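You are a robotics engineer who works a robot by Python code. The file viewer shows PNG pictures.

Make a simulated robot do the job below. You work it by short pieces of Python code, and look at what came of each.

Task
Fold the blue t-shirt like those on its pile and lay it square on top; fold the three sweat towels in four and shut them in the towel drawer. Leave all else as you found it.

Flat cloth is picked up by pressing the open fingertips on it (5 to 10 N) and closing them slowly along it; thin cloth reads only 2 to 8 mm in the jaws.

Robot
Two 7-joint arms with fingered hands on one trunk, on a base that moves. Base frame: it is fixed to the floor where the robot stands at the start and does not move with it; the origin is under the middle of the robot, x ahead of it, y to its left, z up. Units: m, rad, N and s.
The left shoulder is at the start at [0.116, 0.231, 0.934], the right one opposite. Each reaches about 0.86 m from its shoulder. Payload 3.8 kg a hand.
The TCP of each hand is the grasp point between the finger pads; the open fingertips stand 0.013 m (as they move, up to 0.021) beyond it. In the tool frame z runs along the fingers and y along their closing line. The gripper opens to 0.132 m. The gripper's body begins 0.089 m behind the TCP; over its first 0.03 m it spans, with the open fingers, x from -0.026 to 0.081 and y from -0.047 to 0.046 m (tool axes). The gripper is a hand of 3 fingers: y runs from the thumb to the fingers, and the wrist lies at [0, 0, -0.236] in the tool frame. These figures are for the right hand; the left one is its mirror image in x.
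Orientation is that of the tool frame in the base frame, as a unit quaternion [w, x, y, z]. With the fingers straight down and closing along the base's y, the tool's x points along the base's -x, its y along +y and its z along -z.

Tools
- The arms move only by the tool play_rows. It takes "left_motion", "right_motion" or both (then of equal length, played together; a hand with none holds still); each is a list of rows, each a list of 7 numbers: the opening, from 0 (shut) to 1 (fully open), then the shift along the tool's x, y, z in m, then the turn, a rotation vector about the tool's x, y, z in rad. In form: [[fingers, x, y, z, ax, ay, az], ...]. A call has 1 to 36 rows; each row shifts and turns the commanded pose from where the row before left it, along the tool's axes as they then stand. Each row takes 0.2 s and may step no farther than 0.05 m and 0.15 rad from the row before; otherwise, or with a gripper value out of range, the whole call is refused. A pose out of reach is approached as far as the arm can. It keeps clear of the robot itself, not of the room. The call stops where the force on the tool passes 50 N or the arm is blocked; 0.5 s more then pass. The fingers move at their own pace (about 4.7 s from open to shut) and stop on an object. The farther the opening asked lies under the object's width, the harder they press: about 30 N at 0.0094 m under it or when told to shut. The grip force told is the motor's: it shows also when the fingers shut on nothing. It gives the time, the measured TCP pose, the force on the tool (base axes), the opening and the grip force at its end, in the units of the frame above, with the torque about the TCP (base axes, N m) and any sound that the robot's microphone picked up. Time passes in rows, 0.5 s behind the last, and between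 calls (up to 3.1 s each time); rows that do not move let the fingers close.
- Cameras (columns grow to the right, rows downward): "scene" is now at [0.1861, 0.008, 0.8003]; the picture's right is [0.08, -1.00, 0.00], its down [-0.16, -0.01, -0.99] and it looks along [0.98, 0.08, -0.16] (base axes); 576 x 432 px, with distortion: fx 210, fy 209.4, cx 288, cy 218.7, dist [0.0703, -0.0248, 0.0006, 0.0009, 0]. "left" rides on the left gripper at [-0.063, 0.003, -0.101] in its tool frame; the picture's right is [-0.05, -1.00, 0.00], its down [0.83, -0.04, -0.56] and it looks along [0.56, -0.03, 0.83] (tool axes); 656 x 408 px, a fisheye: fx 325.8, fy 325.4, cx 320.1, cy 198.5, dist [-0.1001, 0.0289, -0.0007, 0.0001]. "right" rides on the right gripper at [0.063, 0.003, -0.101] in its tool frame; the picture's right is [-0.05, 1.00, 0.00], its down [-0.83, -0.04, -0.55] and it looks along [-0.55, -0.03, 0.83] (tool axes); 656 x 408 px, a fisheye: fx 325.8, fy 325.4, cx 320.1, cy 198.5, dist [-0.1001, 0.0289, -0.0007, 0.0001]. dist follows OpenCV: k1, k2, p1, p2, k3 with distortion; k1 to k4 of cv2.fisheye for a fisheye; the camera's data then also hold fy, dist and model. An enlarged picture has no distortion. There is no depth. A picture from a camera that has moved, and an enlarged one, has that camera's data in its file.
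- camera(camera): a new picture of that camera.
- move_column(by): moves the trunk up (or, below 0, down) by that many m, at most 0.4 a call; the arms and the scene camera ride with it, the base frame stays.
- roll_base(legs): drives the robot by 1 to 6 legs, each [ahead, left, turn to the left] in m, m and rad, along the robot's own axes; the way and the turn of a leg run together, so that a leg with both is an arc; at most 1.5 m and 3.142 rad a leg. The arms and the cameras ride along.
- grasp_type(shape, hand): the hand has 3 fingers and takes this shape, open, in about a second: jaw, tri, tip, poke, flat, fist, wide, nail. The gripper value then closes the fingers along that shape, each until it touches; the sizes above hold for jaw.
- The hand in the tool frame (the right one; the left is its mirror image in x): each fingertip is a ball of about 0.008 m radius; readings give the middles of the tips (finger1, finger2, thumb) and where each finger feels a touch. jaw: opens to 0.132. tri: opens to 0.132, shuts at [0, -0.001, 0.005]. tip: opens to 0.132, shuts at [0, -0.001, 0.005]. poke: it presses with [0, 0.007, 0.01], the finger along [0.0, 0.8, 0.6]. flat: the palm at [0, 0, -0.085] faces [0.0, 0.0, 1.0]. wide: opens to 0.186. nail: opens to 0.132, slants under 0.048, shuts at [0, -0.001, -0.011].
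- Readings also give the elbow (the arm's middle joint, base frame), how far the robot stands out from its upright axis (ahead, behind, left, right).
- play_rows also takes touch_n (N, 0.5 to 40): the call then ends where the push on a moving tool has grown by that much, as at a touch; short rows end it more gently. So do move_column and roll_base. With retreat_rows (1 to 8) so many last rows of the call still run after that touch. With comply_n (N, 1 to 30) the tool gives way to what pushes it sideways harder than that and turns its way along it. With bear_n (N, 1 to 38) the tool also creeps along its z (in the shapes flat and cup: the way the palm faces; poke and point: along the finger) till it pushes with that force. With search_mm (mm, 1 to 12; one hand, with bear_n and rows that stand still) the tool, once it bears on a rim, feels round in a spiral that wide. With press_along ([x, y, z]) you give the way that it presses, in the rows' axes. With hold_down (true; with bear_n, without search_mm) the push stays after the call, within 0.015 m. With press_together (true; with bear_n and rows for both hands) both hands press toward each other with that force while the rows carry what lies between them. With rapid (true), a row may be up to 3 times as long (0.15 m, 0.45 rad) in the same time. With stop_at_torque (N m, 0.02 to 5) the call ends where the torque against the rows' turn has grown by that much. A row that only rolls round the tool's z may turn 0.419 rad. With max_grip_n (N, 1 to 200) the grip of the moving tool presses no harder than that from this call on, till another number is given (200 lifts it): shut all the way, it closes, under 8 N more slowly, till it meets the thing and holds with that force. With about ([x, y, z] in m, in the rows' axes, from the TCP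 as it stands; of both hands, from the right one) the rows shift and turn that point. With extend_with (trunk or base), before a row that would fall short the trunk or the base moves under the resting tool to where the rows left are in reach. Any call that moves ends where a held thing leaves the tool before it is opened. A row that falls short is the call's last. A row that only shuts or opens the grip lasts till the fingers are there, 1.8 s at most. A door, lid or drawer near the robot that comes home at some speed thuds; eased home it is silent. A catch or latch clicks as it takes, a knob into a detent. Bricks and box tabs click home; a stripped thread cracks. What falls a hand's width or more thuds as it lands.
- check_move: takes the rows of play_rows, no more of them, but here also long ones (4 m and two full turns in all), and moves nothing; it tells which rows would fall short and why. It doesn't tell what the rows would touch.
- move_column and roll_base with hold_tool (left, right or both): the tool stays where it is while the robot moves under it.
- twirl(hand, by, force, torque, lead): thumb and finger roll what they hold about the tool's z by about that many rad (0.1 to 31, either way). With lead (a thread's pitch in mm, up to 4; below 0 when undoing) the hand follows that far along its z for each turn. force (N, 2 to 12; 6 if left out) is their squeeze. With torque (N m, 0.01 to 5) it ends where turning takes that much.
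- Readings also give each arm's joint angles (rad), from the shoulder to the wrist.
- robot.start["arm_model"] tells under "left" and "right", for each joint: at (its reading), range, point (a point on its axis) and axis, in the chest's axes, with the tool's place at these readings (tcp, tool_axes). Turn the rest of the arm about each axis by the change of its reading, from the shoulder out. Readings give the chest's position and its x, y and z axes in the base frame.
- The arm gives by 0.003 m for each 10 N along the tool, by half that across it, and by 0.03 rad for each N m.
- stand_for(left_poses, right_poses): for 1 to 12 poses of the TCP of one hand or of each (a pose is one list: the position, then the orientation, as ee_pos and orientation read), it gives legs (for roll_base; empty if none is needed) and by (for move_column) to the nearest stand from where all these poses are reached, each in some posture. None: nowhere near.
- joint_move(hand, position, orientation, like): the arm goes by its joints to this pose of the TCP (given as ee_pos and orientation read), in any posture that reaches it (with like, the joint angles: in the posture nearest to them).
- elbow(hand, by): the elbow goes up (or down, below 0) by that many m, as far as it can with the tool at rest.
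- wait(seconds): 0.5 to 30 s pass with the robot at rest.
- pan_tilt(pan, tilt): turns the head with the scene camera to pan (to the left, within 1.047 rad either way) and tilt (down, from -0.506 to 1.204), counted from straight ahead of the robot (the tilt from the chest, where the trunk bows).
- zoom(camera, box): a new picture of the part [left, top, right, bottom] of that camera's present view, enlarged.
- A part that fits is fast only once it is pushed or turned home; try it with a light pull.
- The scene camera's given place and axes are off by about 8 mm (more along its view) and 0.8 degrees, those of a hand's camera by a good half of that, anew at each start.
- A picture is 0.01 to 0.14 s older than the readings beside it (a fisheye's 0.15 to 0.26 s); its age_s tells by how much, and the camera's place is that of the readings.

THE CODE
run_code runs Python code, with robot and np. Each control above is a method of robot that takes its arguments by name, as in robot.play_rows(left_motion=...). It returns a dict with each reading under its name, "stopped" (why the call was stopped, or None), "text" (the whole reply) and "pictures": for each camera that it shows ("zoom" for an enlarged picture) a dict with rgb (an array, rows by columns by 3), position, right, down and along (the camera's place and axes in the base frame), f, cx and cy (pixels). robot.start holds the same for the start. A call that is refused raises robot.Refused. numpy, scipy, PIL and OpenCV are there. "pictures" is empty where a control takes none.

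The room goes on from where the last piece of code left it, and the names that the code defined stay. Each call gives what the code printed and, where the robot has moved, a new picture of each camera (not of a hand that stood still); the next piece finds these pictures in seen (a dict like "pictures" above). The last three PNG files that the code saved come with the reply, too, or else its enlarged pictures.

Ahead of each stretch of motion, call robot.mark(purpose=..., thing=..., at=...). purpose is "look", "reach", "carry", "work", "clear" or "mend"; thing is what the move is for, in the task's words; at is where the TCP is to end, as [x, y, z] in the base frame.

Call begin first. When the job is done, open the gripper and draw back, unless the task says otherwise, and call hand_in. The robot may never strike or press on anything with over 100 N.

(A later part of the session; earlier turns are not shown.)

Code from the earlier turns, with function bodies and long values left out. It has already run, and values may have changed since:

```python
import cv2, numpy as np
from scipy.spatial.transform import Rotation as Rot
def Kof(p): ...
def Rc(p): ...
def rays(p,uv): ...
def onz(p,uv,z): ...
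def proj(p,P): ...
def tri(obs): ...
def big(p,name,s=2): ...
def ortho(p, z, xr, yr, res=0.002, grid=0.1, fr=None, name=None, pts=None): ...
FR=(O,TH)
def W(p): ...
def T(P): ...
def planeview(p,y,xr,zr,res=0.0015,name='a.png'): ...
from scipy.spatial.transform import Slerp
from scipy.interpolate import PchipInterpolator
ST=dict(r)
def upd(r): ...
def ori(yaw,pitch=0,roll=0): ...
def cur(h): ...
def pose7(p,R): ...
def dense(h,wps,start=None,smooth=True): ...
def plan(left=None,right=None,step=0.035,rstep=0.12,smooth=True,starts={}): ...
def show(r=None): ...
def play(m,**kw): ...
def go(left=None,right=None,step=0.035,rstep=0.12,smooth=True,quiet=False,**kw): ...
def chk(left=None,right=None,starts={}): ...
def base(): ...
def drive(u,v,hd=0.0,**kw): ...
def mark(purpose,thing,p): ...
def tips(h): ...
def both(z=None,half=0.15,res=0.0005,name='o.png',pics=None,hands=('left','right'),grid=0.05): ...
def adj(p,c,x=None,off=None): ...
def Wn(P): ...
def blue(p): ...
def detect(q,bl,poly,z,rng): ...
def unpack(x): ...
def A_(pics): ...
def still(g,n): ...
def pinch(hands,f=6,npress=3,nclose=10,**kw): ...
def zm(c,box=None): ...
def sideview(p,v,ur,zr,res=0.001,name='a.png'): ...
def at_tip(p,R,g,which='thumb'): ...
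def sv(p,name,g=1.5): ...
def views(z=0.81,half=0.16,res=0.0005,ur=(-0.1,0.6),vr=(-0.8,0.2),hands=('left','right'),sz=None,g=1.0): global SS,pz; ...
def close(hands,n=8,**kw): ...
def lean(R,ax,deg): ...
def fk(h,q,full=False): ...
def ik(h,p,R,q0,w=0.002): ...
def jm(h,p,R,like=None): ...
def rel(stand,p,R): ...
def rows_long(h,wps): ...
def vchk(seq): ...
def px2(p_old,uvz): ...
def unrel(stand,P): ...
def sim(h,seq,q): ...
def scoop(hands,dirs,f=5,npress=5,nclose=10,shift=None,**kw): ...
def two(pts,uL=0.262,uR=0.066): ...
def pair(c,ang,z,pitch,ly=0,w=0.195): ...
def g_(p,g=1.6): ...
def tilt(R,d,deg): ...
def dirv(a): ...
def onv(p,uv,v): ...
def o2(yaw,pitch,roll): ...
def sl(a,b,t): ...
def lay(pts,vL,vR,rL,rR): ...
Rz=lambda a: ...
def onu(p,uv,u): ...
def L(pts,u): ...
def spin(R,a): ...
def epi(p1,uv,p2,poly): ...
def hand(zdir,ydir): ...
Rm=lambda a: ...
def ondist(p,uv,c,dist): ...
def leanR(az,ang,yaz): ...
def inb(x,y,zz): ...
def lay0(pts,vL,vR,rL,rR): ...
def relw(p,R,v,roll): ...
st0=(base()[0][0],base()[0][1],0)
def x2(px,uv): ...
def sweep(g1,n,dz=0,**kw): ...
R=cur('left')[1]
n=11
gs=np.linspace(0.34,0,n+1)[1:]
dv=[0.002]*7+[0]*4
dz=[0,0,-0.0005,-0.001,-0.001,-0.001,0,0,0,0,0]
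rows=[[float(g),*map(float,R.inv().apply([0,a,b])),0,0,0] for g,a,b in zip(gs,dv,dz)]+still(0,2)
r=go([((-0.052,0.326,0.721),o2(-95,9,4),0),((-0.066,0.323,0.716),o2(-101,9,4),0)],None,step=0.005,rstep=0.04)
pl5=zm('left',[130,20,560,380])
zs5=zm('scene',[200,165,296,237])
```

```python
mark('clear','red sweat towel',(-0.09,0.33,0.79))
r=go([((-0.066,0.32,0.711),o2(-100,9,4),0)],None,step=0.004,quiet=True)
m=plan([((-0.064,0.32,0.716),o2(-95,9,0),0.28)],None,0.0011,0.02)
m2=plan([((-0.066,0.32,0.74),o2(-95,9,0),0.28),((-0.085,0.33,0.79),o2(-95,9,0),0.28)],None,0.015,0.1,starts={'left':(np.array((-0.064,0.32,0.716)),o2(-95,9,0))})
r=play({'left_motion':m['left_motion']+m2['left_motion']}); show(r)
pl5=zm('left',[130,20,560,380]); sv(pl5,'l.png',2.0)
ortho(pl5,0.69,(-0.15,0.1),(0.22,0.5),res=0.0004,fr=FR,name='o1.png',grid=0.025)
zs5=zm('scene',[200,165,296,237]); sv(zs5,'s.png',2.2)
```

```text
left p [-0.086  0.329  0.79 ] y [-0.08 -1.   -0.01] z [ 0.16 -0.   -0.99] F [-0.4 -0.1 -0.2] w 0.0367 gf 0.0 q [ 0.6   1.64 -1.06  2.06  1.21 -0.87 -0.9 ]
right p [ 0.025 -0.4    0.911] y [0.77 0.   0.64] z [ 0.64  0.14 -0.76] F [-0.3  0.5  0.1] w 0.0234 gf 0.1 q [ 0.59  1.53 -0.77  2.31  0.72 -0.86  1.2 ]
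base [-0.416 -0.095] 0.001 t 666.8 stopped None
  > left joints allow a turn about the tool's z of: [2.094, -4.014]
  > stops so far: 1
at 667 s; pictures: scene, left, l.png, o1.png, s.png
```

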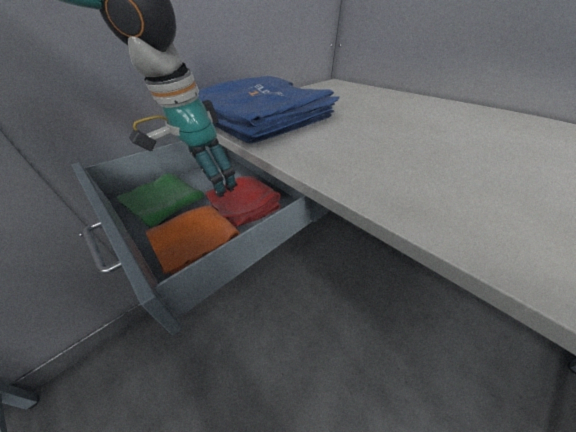

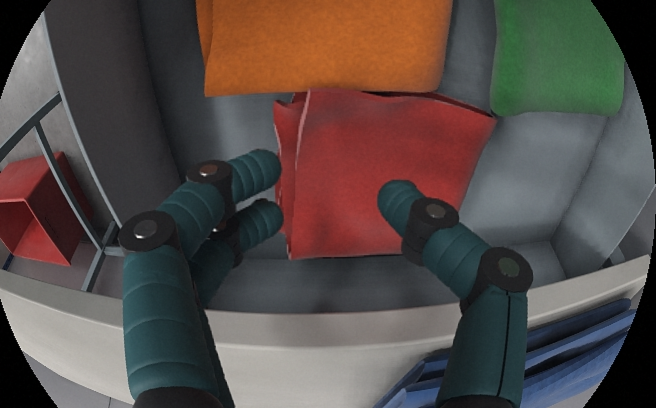

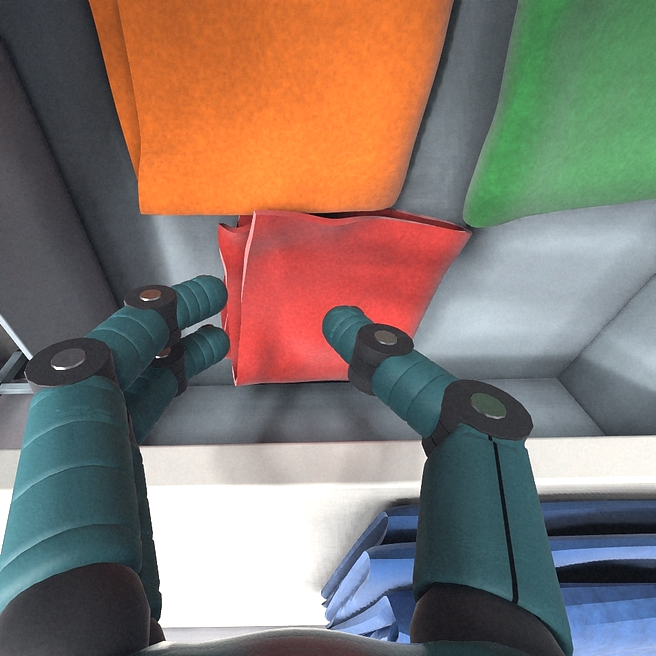

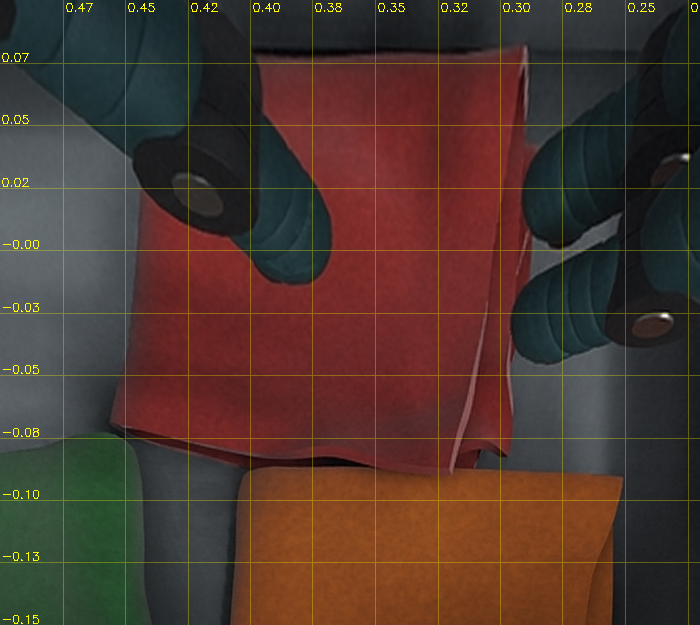

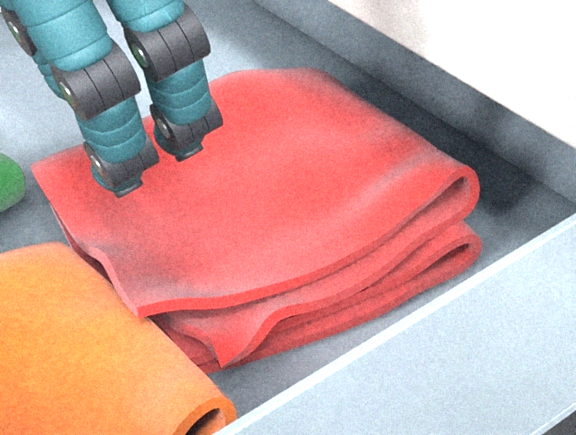

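```python
for yaw,mid in((0,(-70,-40,-12)),(-180,(-115,-145,-170))):
    Lw=[((-0.17,0.38,0.825),o2(mid[0],20,0),0.2),((-0.28,0.41,0.83),o2(mid[1],38,-2),0.2),((-0.345,0.41,0.775),o2(mid[2],54,-4),0.2),((-0.34,0.41,0.732),o2(yaw,60,-4),0.2),((-0.297,0.41,0.706),o2(yaw,60,-4),0.2),((-0.14,0.41,0.706),o2(yaw,60,-4),0.2),((0.01,0.41,0.706),o2(yaw,60,-4),0.2)]
    print(yaw); _=sim('left',[(st0,w[0],w[1]) for w in Lw],ST['left_joint angles']); chk(Lw)
```

```text
0
left [ 0.6   2.04 -1.43  2.29  0.69 -0.35 -0.08] err 0.000 0.00 elbow [-0.4   0.45  1.3 ]
left [ 0.44  2.11 -1.94  2.26  1.66  0.69 -0.92] err 0.000 0.00 elbow [-0.42  0.44  1.31]
left [ 0.12  1.67 -1.99  1.91  1.54  1.37 -0.44] err 0.000 0.00 elbow [-0.41  0.47  1.18]
left [ 0.08  1.47 -1.95  1.71  1.58  1.48 -0.22] err 0.000 0.00 elbow [-0.42  0.46  1.12]
left [ 0.15  1.43 -1.91  1.66  1.63  1.38 -0.2 ] err 0.000 0.00 elbow [-0.4   0.46  1.1 ]
left [ 0.43  1.47 -1.81  1.68  1.77  1.03 -0.2 ] err 0.000 0.00 elbow [-0.35  0.46  1.12]
left [ 0.67  1.35 -1.73  1.47  1.86  0.72 -0.14] err 0.000 0.00 elbow [-0.3   0.44  1.1 ]
22 every row is in reach
left fingertips at the last pose, as now bent (base frame): [[0.727, 0.374, 0.727], [0.735, 0.397, 0.725], [0.704, 0.394, 0.679]]
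-180
left [ 0.5   2.04 -1.33  2.29  0.68 -0.34 -0.84] err 0.000 0.00 elbow [-0.39  0.45  1.3 ]
left [ 0.1   2.09 -1.63  2.27 -1.44 -0.76  0.39] err 0.000 0.00 elbow [-0.4   0.44  1.31]
left [-0.12  1.68 -1.7   1.92 -1.63 -1.3  -0.06] err 0.000 0.00 elbow [-0.43  0.47  1.19]
left [-0.13  1.49 -1.66  1.71 -1.63 -1.38 -0.22] err 0.000 0.00 elbow [-0.44  0.46  1.13]
left [-0.05  1.45 -1.63  1.67 -1.58 -1.27 -0.21] err 0.000 0.00 elbow [-0.43  0.46  1.11]
left [ 0.22  1.47 -1.52  1.69 -1.43 -0.93 -0.22] err 0.000 0.00 elbow [-0.38  0.46  1.12]
left [ 0.49  1.35 -1.45  1.47 -1.35 -0.61 -0.19] err 0.000 0.00 elbow [-0.32  0.45  1.09]
21 every row is in reach
left fingertips at the last pose, as now bent (base frame): [[0.709, 0.405, 0.679], [0.701, 0.382, 0.681], [0.73, 0.386, 0.727]]
at 667 s; pictures: scene
```

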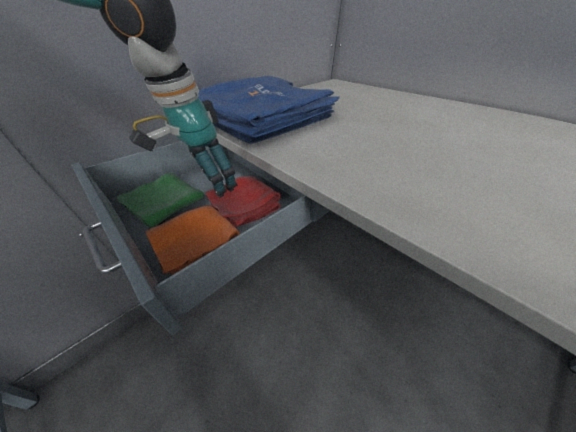

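```python
def dsim(Lw,n=16):
    P,Rs,G=dense('left',Lw); seg=np.linalg.norm(np.diff(P,axis=0),axis=1); t=np.r_[0,np.cumsum(seg)]
    ts=np.linspace(0,t[-1],n)[1:]; pp=PchipInterpolator(t,P)(ts); rr=Slerp(t,Rot.concatenate(Rs))(np.clip(ts,0,t[-1]))
    q=np.array(ST['left_joint angles']); Q=[q]
    for p,R in zip(pp,rr):
        a,b=rel(st0,p,R); q,e,er=ik('left',a,b,q); Q.append(q)
    Q=np.array(Q); return Q
for yaw,mid in((0,(-75,-40,-12)),(-180,(-110,-145,-170))):
  for rl in (-14,-7,0,8):
    Lw=[((-0.17,0.38,0.82),o2(mid[0],20,rl*0.8),0.2),((-0.28,0.41,0.825),o2(mid[1],38,rl),0.2),((-0.345,0.41,0.775),o2(mid[2],54,(rl-4)/2),0.2),((-0.34,0.41,0.732),o2(yaw,60,-4),0.2)]
    Q=dsim(Lw); print(yaw,rl,np.round(np.abs(np.diff(Q,axis=0)).sum(0),2),np.round(np.abs(np.diff(Q,axis=0)).max(0),2),np.round(Q[-1],2))
```

```text
0 -14 [1.46 0.93 1.51 0.23 1.65 1.18 2.19] [0.54 0.14 0.57 0.03 0.53 0.17 0.54] [ 1.44  2.57 -2.57  2.15  2.86 -0.22 -1.73]
0 -7 [2.28 1.63 1.7  0.68 1.65 2.53 1.59] [0.53 0.21 0.6  0.1  0.42 0.37 0.34] [ 0.37  1.37 -2.38  1.7   1.72  1.66 -0.2 ]
0 0 [2.33 1.7  1.69 0.84 2.94 2.28 3.84] [0.46 0.21 0.51 0.13 0.75 0.36 0.85] [ 0.38  1.37 -2.39  1.7  -1.42 -1.67  2.94]
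0 8 [0.68 1.1  1.04 1.01 2.75 1.45 3.82] [0.08 0.14 0.2  0.16 0.42 0.18 0.45] [ 0.13  1.46 -2.01  1.71 -1.54 -1.5   2.92]
-180 -14 [2.43 1.53 3.08 0.6  2.67 2.51 3.55] [1.07 0.31 1.26 0.12 0.87 0.26 0.73] [-1.02  1.05 -0.21  1.68  0.73  0.71 -3.  ]
-180 -7 [4.11 2.07 3.87 0.74 3.33 2.62 2.8 ] [1.52 0.37 1.87 0.14 0.97 0.39 1.1 ] [-1.02  1.05 -0.21  1.68  0.73  0.71 -3.  ]
-180 0 [0.95 1.21 1.29 0.91 2.76 1.82 1.74] [0.14 0.16 0.27 0.13 0.53 0.25 0.3 ] [ 0.25  1.42 -2.2   1.7  -1.49 -1.58 -0.21]
-180 8 [0.62 1.05 0.8  1.07 2.8  1.23 1.18] [0.07 0.12 0.12 0.16 0.38 0.17 0.19] [-0.01  1.48 -1.82  1.71 -1.59 -1.43 -0.22]
at 667 s; pictures: none, as the robot has not moved
```

```python
Lw=[((-0.17,0.39,0.822),o2(-110,20,7),0.2),((-0.28,0.42,0.828),o2(-145,38,9),0.2),((-0.348,0.415,0.78),o2(-170,54,3),0.2),((-0.345,0.41,0.732),o2(-180,60,-4),0.2)]
m=plan(Lw,None,0.025,0.1)
t=robot.check_move(**m)['text']; print(t[:40],len(m['left_motion']))
if t.startswith('every'):
    mark('reach','towel drawer handle',(-0.345,0.41,0.732))
    r=play(m); show(r); print(T(ST['left_elbow']))
    pl6=zm('left',[120,20,540,380]); sv(pl6,'l.png',1.6)
    zs6=zm('scene',[0,130,300,350]); sv(zs6,'s.png',1.8)
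```

```text
every row is in reach
left fingertips at 19
left p [-0.345  0.41   0.731] y [-0.5   0.   -0.87] z [ 0.87 -0.07 -0.5 ] F [-0.   0.4  0. ] w 0.0265 gf 0.0 q [ 0.01  1.47 -1.87  1.7  -1.58 -1.46 -0.22]
right p [ 0.025 -0.4    0.911] y [0.77 0.   0.64] z [ 0.64  0.14 -0.76] F [-0.3  0.5 -0.1] w 0.0234 gf 0.2 q [ 0.59  1.53 -0.77  2.31  0.72 -0.86  1.19]
base [-0.416 -0.095] 0.001 t 671.1 stopped None
  > left joints allow a turn about the tool's z of: [2.793, -3.142]
  > stops so far: 1
[-0.4285  0.4637  1.1201]
at 671 s; pictures: scene, left, l.png, s.png
```

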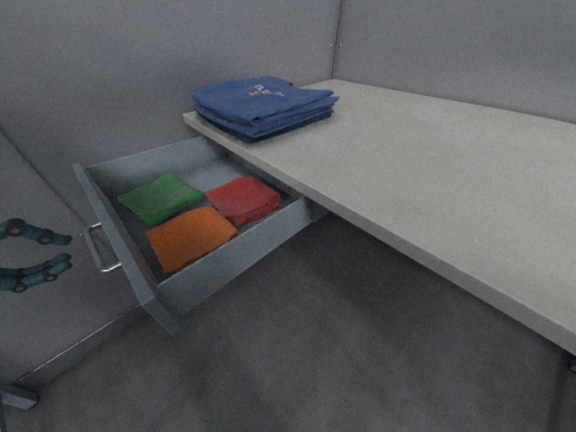

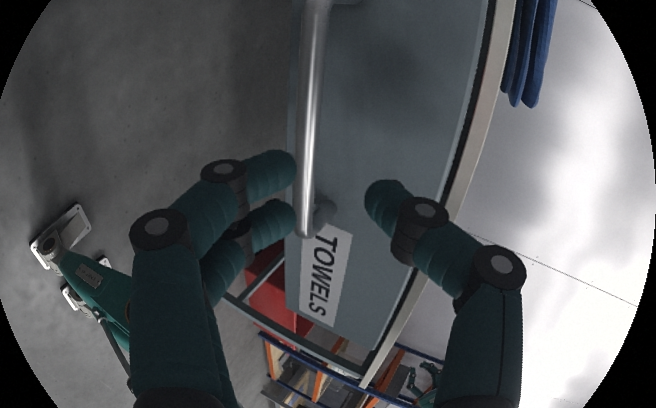

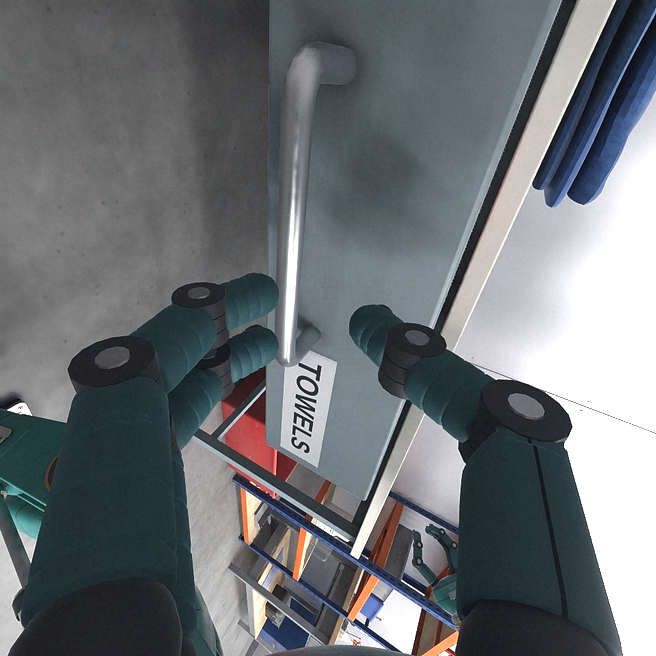

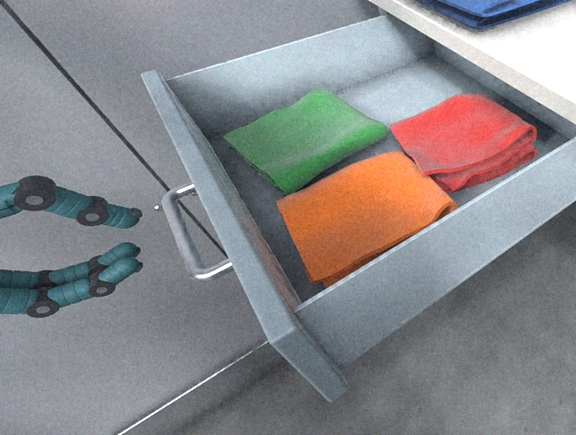

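```python
for uv in[(296,130),(292,230),(287,330)]:
    o=T(np.array(pl6['position'])); d=T(np.array(pl6['position'])+rays(pl6,uv)[0])-o
    print([np.round(o+d*((u-o[0])/d[0]),3) for u in(-0.295,-0.303)])
print(proj(zs6,[W(t) for t in tips('left')]))
print(epi(pl6,(292,230),zs6,[(168,196),(195,268)]))
```

```text
[array([-0.295,  0.464,  0.694]), array([-0.303,  0.465,  0.699])]
[array([-0.295,  0.422,  0.693]), array([-0.303,  0.426,  0.698])]
[array([-0.295,  0.361,  0.691]), array([-0.303,  0.368,  0.696])]
[[129.134  244.1936]
 [129.8325 260.1564]
 [128.3648 212.6549]]
(np.float64(1.1), array([-0.312,  0.431,  0.704]), array([177., 221.]))
at 671 s; pictures: none, as the robot has not moved
```

```python
mark('reach','towel drawer handle',(-0.302,0.41,0.70))
r=go([((-0.302,0.41,0.70),o2(-180,60,-4),0.2)],None,step=0.014,quiet=True)
r=close(['left'],n=3,max_grip_n=40)
print(np.round(tips('left'),3))
if 0.005<ST['left_grip_width']<0.02:
    mark('work','towel drawer',(-0.03,0.41,0.70))
    R=cur('left')[1]
    steps=[0.006,0.012]+[0.018]*13+[0.012,0.008]
    rows=[[0,*map(float,R.inv().apply([s,0,0])),0,0,0] for s in steps]
    t=robot.check_move(left_motion=rows)['text']; print(t[:30],sum(steps))
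    if t.startswith('every'):
        r=play({'left_motion':rows},comply_n=8); show(r)
sv(zm('scene',[100,80,380,290]),'s.png',1.7)
```

```text
left p [-0.297  0.41   0.699] y [-0.5  -0.   -0.87] z [ 0.87 -0.07 -0.5 ] F [9.1 0.  0. ] w 0.0027 gf 29.4 q [ 0.09  1.41 -1.82  1.64 -1.53 -1.35 -0.2 ]
right p [ 0.026 -0.4    0.91 ] y [0.77 0.   0.64] z [ 0.63  0.14 -0.76] F [-0.2  0.2 -0.1] w 0.0234 gf 0.1 q [ 0.59  1.53 -0.77  2.31  0.72 -0.86  1.19]
base [-0.416 -0.095] 0.001 t 674.7 stopped None
  > left_mean force: [3.46, -0.9, 0.08]
  > left_touch: [-, [0.0103, 0.0049, -0.0045], [-0.0006, -0.0003, -0.004]]
  > right_mean force: [-0.05, 0.39, -0.1]
  > left joints allow a turn about the tool's z of: [2.793, -3.142]
  > stops so far: 1
[[-0.296  0.423  0.696]
 [-0.298  0.398  0.695]
 [-0.296  0.41   0.7  ]]
at 675 s; pictures: scene, left, s.png
```

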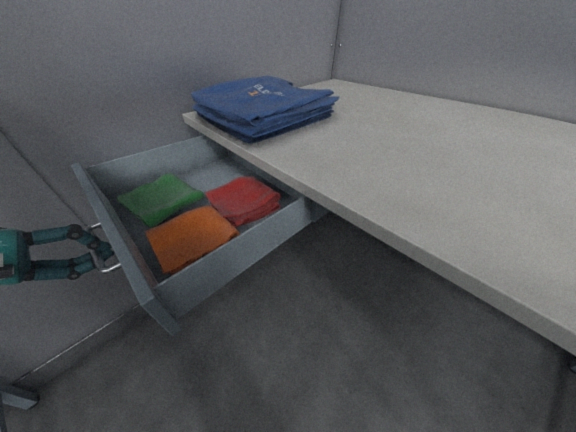

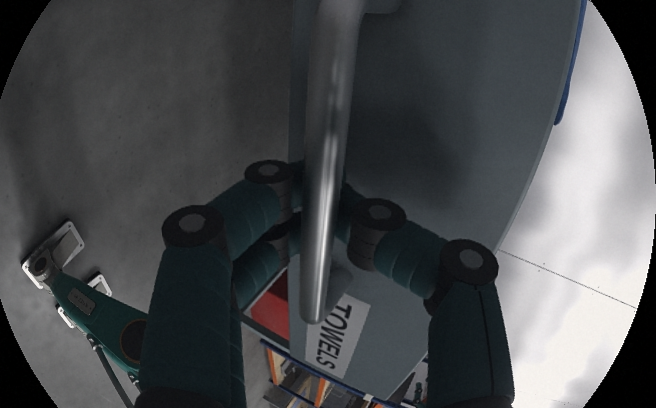

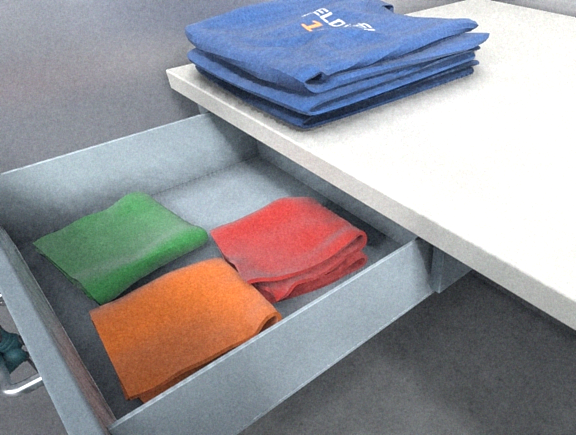

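```python
mark('work','towel drawer',(-0.01,0.41,0.70))
R=cur('left')[1]
steps=[0.006,0.006,0.006,0.006,0.012]+[0.018]*13+[0.012,0.007]
rows=[[0,*map(float,R.inv().apply([s,0,0])),0,0,0] for s in steps]
t=robot.check_move(left_motion=rows)['text']; print(t[:30],sum(steps))
if t.startswith('every'):
    r=play({'left_motion':rows}); show(r)
sv(zm('scene',[100,80,380,290]),'s.png',1.7)
```

```text
every row is in reach
left fin 0.289
left p [-0.285  0.41   0.699] y [-0.51 -0.01 -0.86] z [ 0.86 -0.06 -0.51] F [-2.2  0.2  0.6] w 0.0 gf 5.3 q [ 0.11  1.44 -1.8   1.66 -1.51 -1.3  -0.2 ]
right p [ 0.026 -0.4    0.911] y [0.77 0.   0.64] z [ 0.64  0.14 -0.76] F [ 0.2  0.4 -0.3] w 0.0234 gf 0.0 q [ 0.59  1.53 -0.77  2.31  0.72 -0.86  1.19]
base [-0.416 -0.095] 0.001 t 676.2 stopped stopped in row 5 (left hand): the held thing left the tool; the commanded pose is now the measured one
  > left joints allow a turn about the tool's z of: [2.793, -3.142]
  > stops so far: 1
  > stopped in row 5 (left hand): the held thing left the tool; the commanded pose is now the measured one
at 676 s; pictures: scene, left, s.png
```

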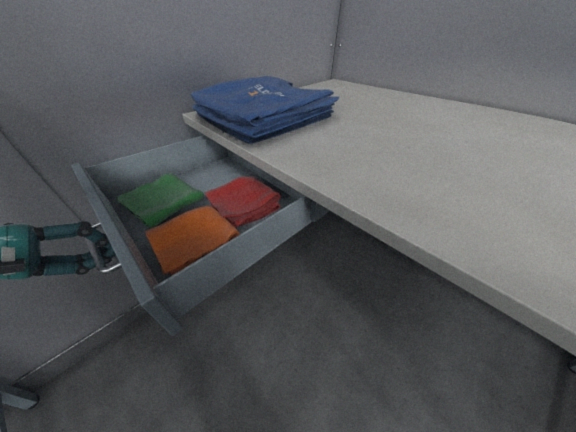

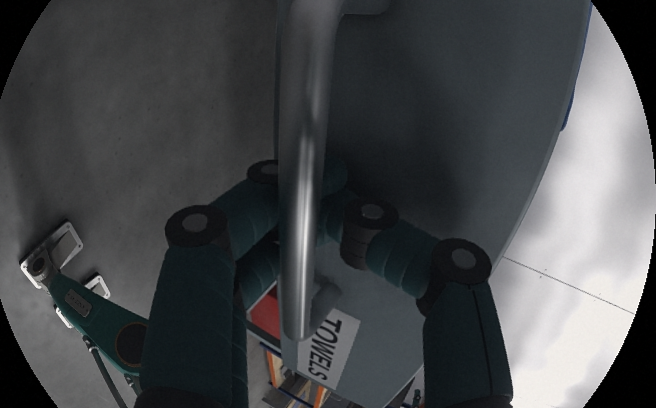

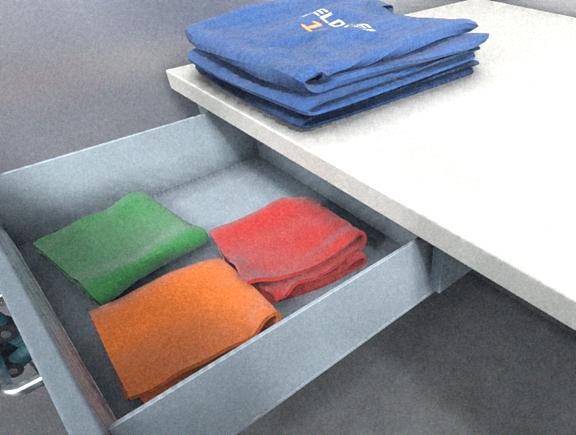

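```python
R=cur('left')[1]
steps=[0.006,0.01,0.014]+[0.018]*13+[0.01,0.005]
rows=[[0,*map(float,R.inv().apply([s,0,0])),0,0,0] for s in steps]
t=robot.check_move(left_motion=rows)['text']; print(t[:30],sum(steps))
if t.startswith('every'):
    r=play({'left_motion':rows}); show(r)
sv(zm('scene',[100,80,380,290]),'s.png',1.7)
```

```text
every row is in reach
left fin 0.27899999999999997
left p [-0.017  0.409  0.697] y [-0.52 -0.01 -0.85] z [ 0.85 -0.07 -0.52] F [-18.3  -3.2   3.2] w 0.0 gf 5.5 q [ 0.57  1.37 -1.64  1.51 -1.29 -0.7  -0.18]
right p [ 0.024 -0.4    0.911] y [0.76 0.   0.64] z [ 0.64  0.14 -0.76] F [ 0.   0.6 -0.4] w 0.0234 gf 0.0 q [ 0.59  1.53 -0.77  2.31  0.72 -0.86  1.2 ]
base [-0.417 -0.095] 0.001 t 680.3 stopped None
  > left_touch: [[-0.0134, 0.0024, 0.0087], -, -]
  > left joints allow a turn about the tool's z of: [2.967, -3.142]
  > stops so far: 1
at 680 s; pictures: scene, left, s.png
```

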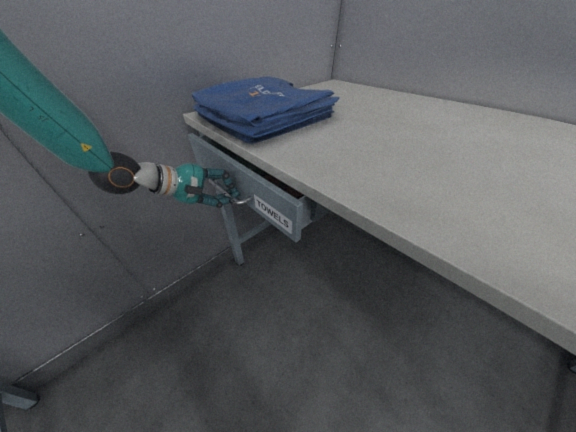

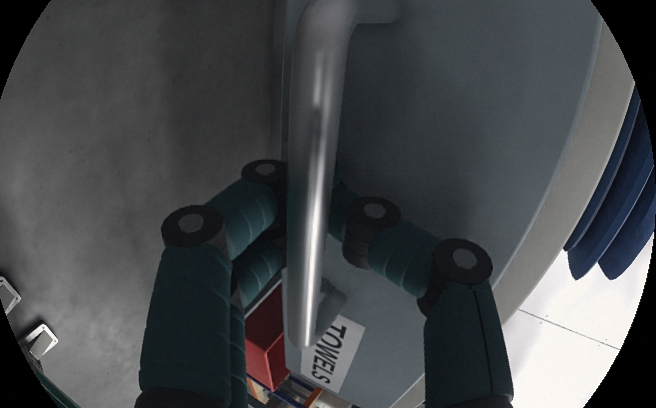

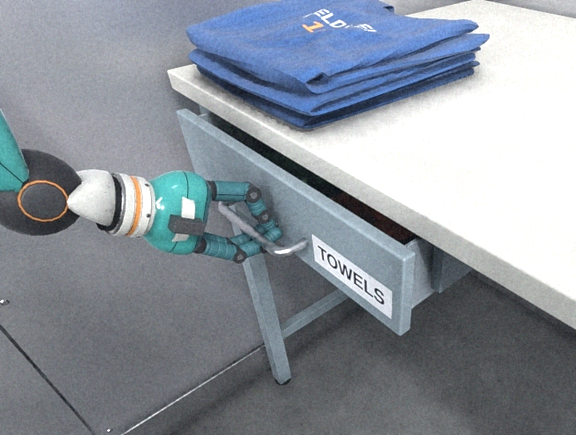

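```python
mark('work','towel drawer',(0.022,0.41,0.698))
R=cur('left')[1]
rows=[[0,*map(float,R.inv().apply([0.004,0,0])),0,0,0] for s in range(13)]
r=play({'left_motion':rows},touch_n=10); show(r)
sv(zm('scene',[160,100,340,250]),'s.png',1.9)
```

```text
left p [0.025 0.409 0.695] y [-0.53 -0.01 -0.85] z [ 0.85 -0.06 -0.53] F [-5.3  1.1  0.1] w 0.0 gf 5.3 q [ 0.62  1.32 -1.6   1.42 -1.29 -0.6  -0.16]
right p [ 0.025 -0.4    0.91 ] y [0.77 0.   0.64] z [ 0.64  0.14 -0.76] F [-0.2  1.   0.1] w 0.0234 gf 0.0 q [ 0.59  1.53 -0.77  2.3   0.72 -0.86  1.19]
base [-0.416 -0.095] -0.001 t 683.5 stopped stopped in row 13 (left hand): the force on the tool changed by as much as was asked; the commanded pose now lies on the row's line, as far along as the tool got
  > left joints allow a turn about the tool's z of: [2.967, -3.142]
  > heard: thud
  > stops so far: 1
  > stopped in row 13 (left hand): the force on the tool changed by as much as was asked; the commanded pose now lies on the row's line, as far along as the tool got
at 684 s; pictures: scene, left, s.png
```

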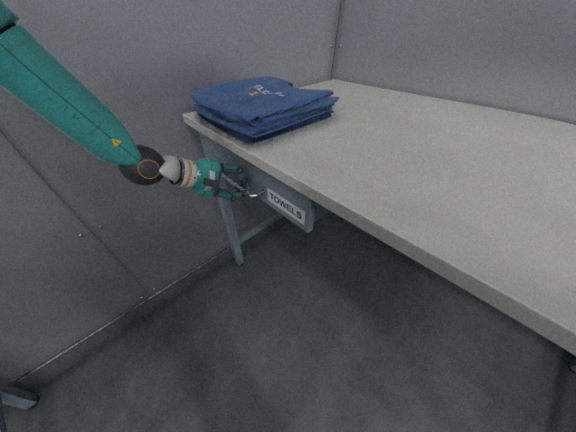

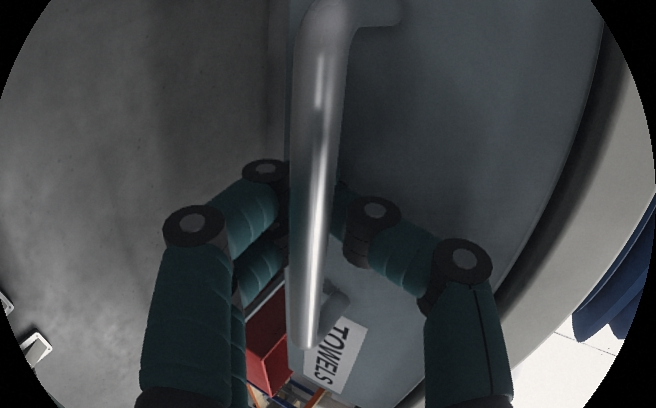

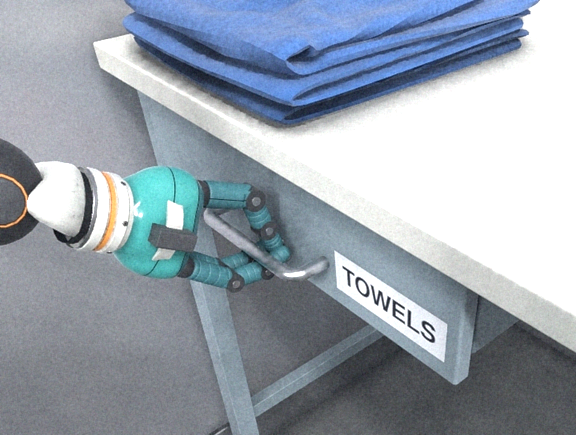

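```python
mark('clear','towel drawer',(-0.13,0.39,0.80))
R=o2(-180,60,-4)
m1=plan([((0.011,0.409,0.694),R,0.26)],None,0.0022,0.02)
Lw=[((-0.03,0.411,0.718),R,0.26),((-0.08,0.405,0.755),R,0.4),((-0.13,0.39,0.80),o2(-180,55,-4),0.4)]
m2=plan(Lw,None,0.02,0.1,starts={'left':(np.array((0.011,0.409,0.694)),R)})
for row in m2['left_motion']: row[0]=max(row[0],0.26)
rows=m1['left_motion']+m2['left_motion']
t=robot.check_move(left_motion=rows)['text']; print(t[:30],len(m1['left_motion']),len(rows))
if t.startswith('every'):
    r=play({'left_motion':rows}); show(r)
sv(zm('scene',[160,60,360,260]),'s.png',1.7)
sv(zm('left'),'l.png',1.4)
```

```text
every row is in reach
left fin 7 16
left p [-0.128  0.39   0.799] y [-0.57  0.   -0.82] z [ 0.82 -0.07 -0.57] F [0.  0.2 0. ] w 0.0526 gf 0.2 q [ 0.42  1.79 -1.62  2.06 -1.27 -0.8  -0.34]
right p [ 0.025 -0.4    0.91 ] y [0.77 0.   0.64] z [ 0.64  0.14 -0.76] F [-0.1  0.6 -0.2] w 0.0234 gf 0.1 q [ 0.59  1.53 -0.77  2.31  0.72 -0.86  1.19]
base [-0.416 -0.095] 0.001 t 687.2 stopped None
  > left joints allow a turn about the tool's z of: [2.618, -3.316]
  > stops so far: 1
at 687 s; pictures: scene, left, s.png, l.png
```

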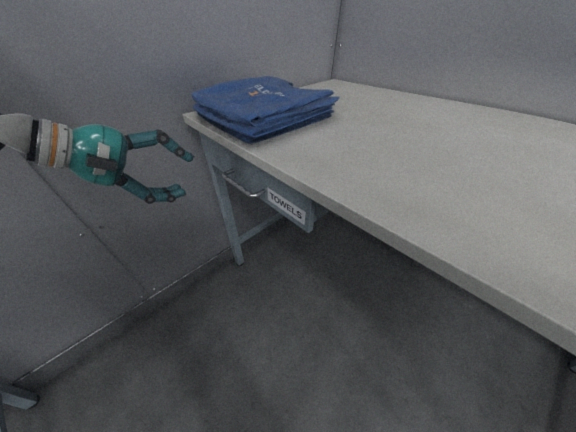

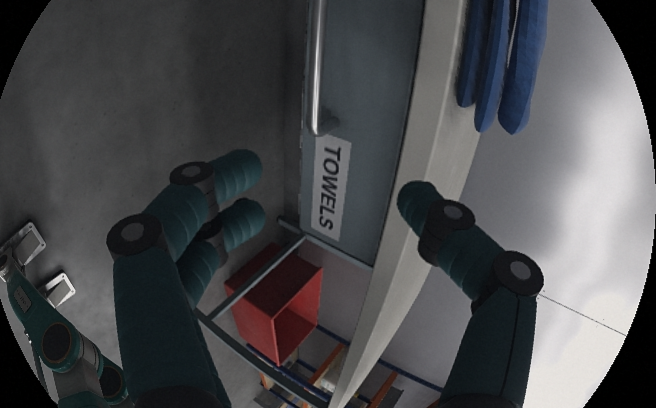

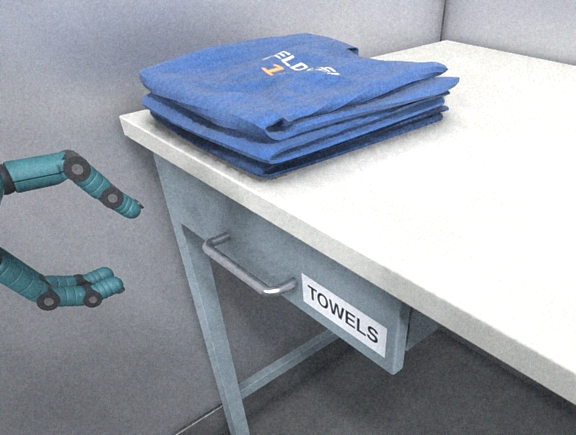

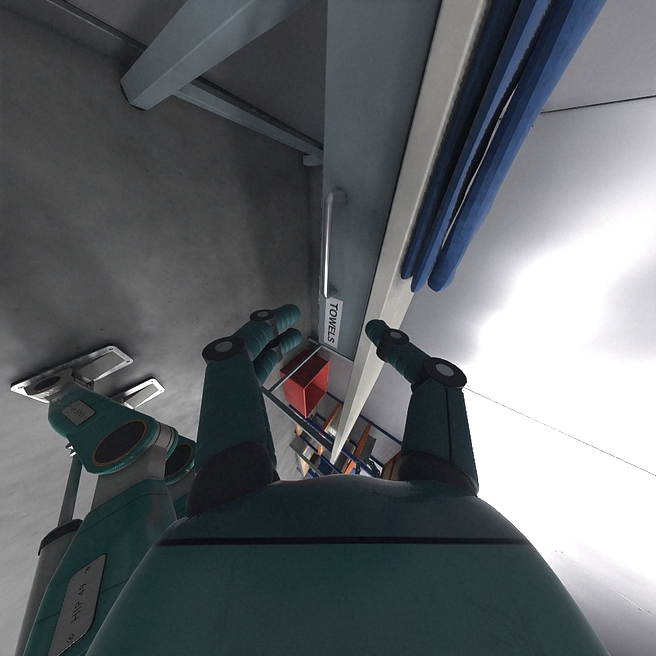

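```python
sv(zm('scene',[180,55,350,160]),'s1.png',1.6)
sv(zm('scene',[270,175,345,240]),'s2.png',2.5)
sv(zm('scene',[120,190,480,432]),'s3.png',2.2)
```

```text
at 687 s; pictures: s1.png, s2.png, s3.png
```

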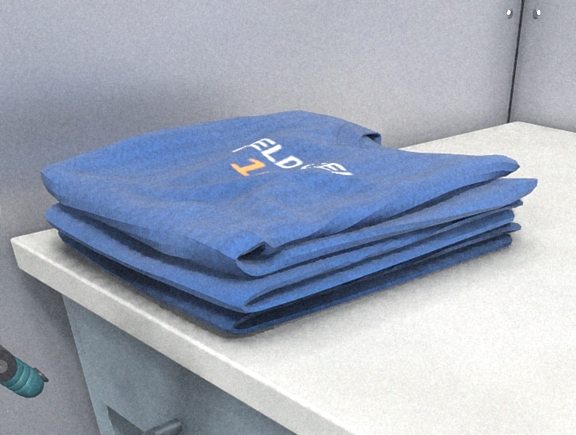

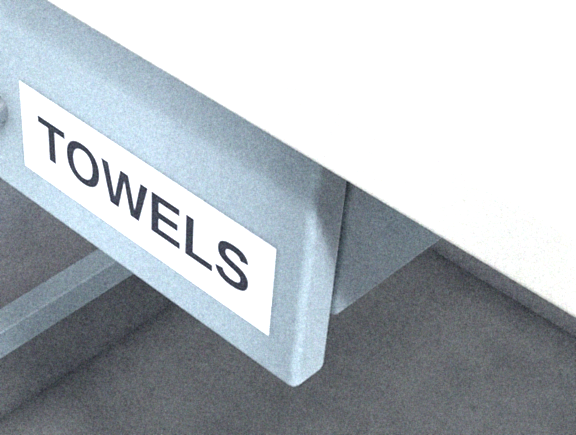

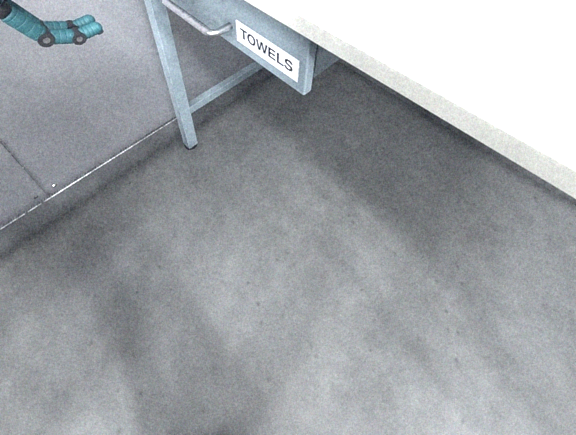

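Request:
hand_in()

```text
Handed in.
```

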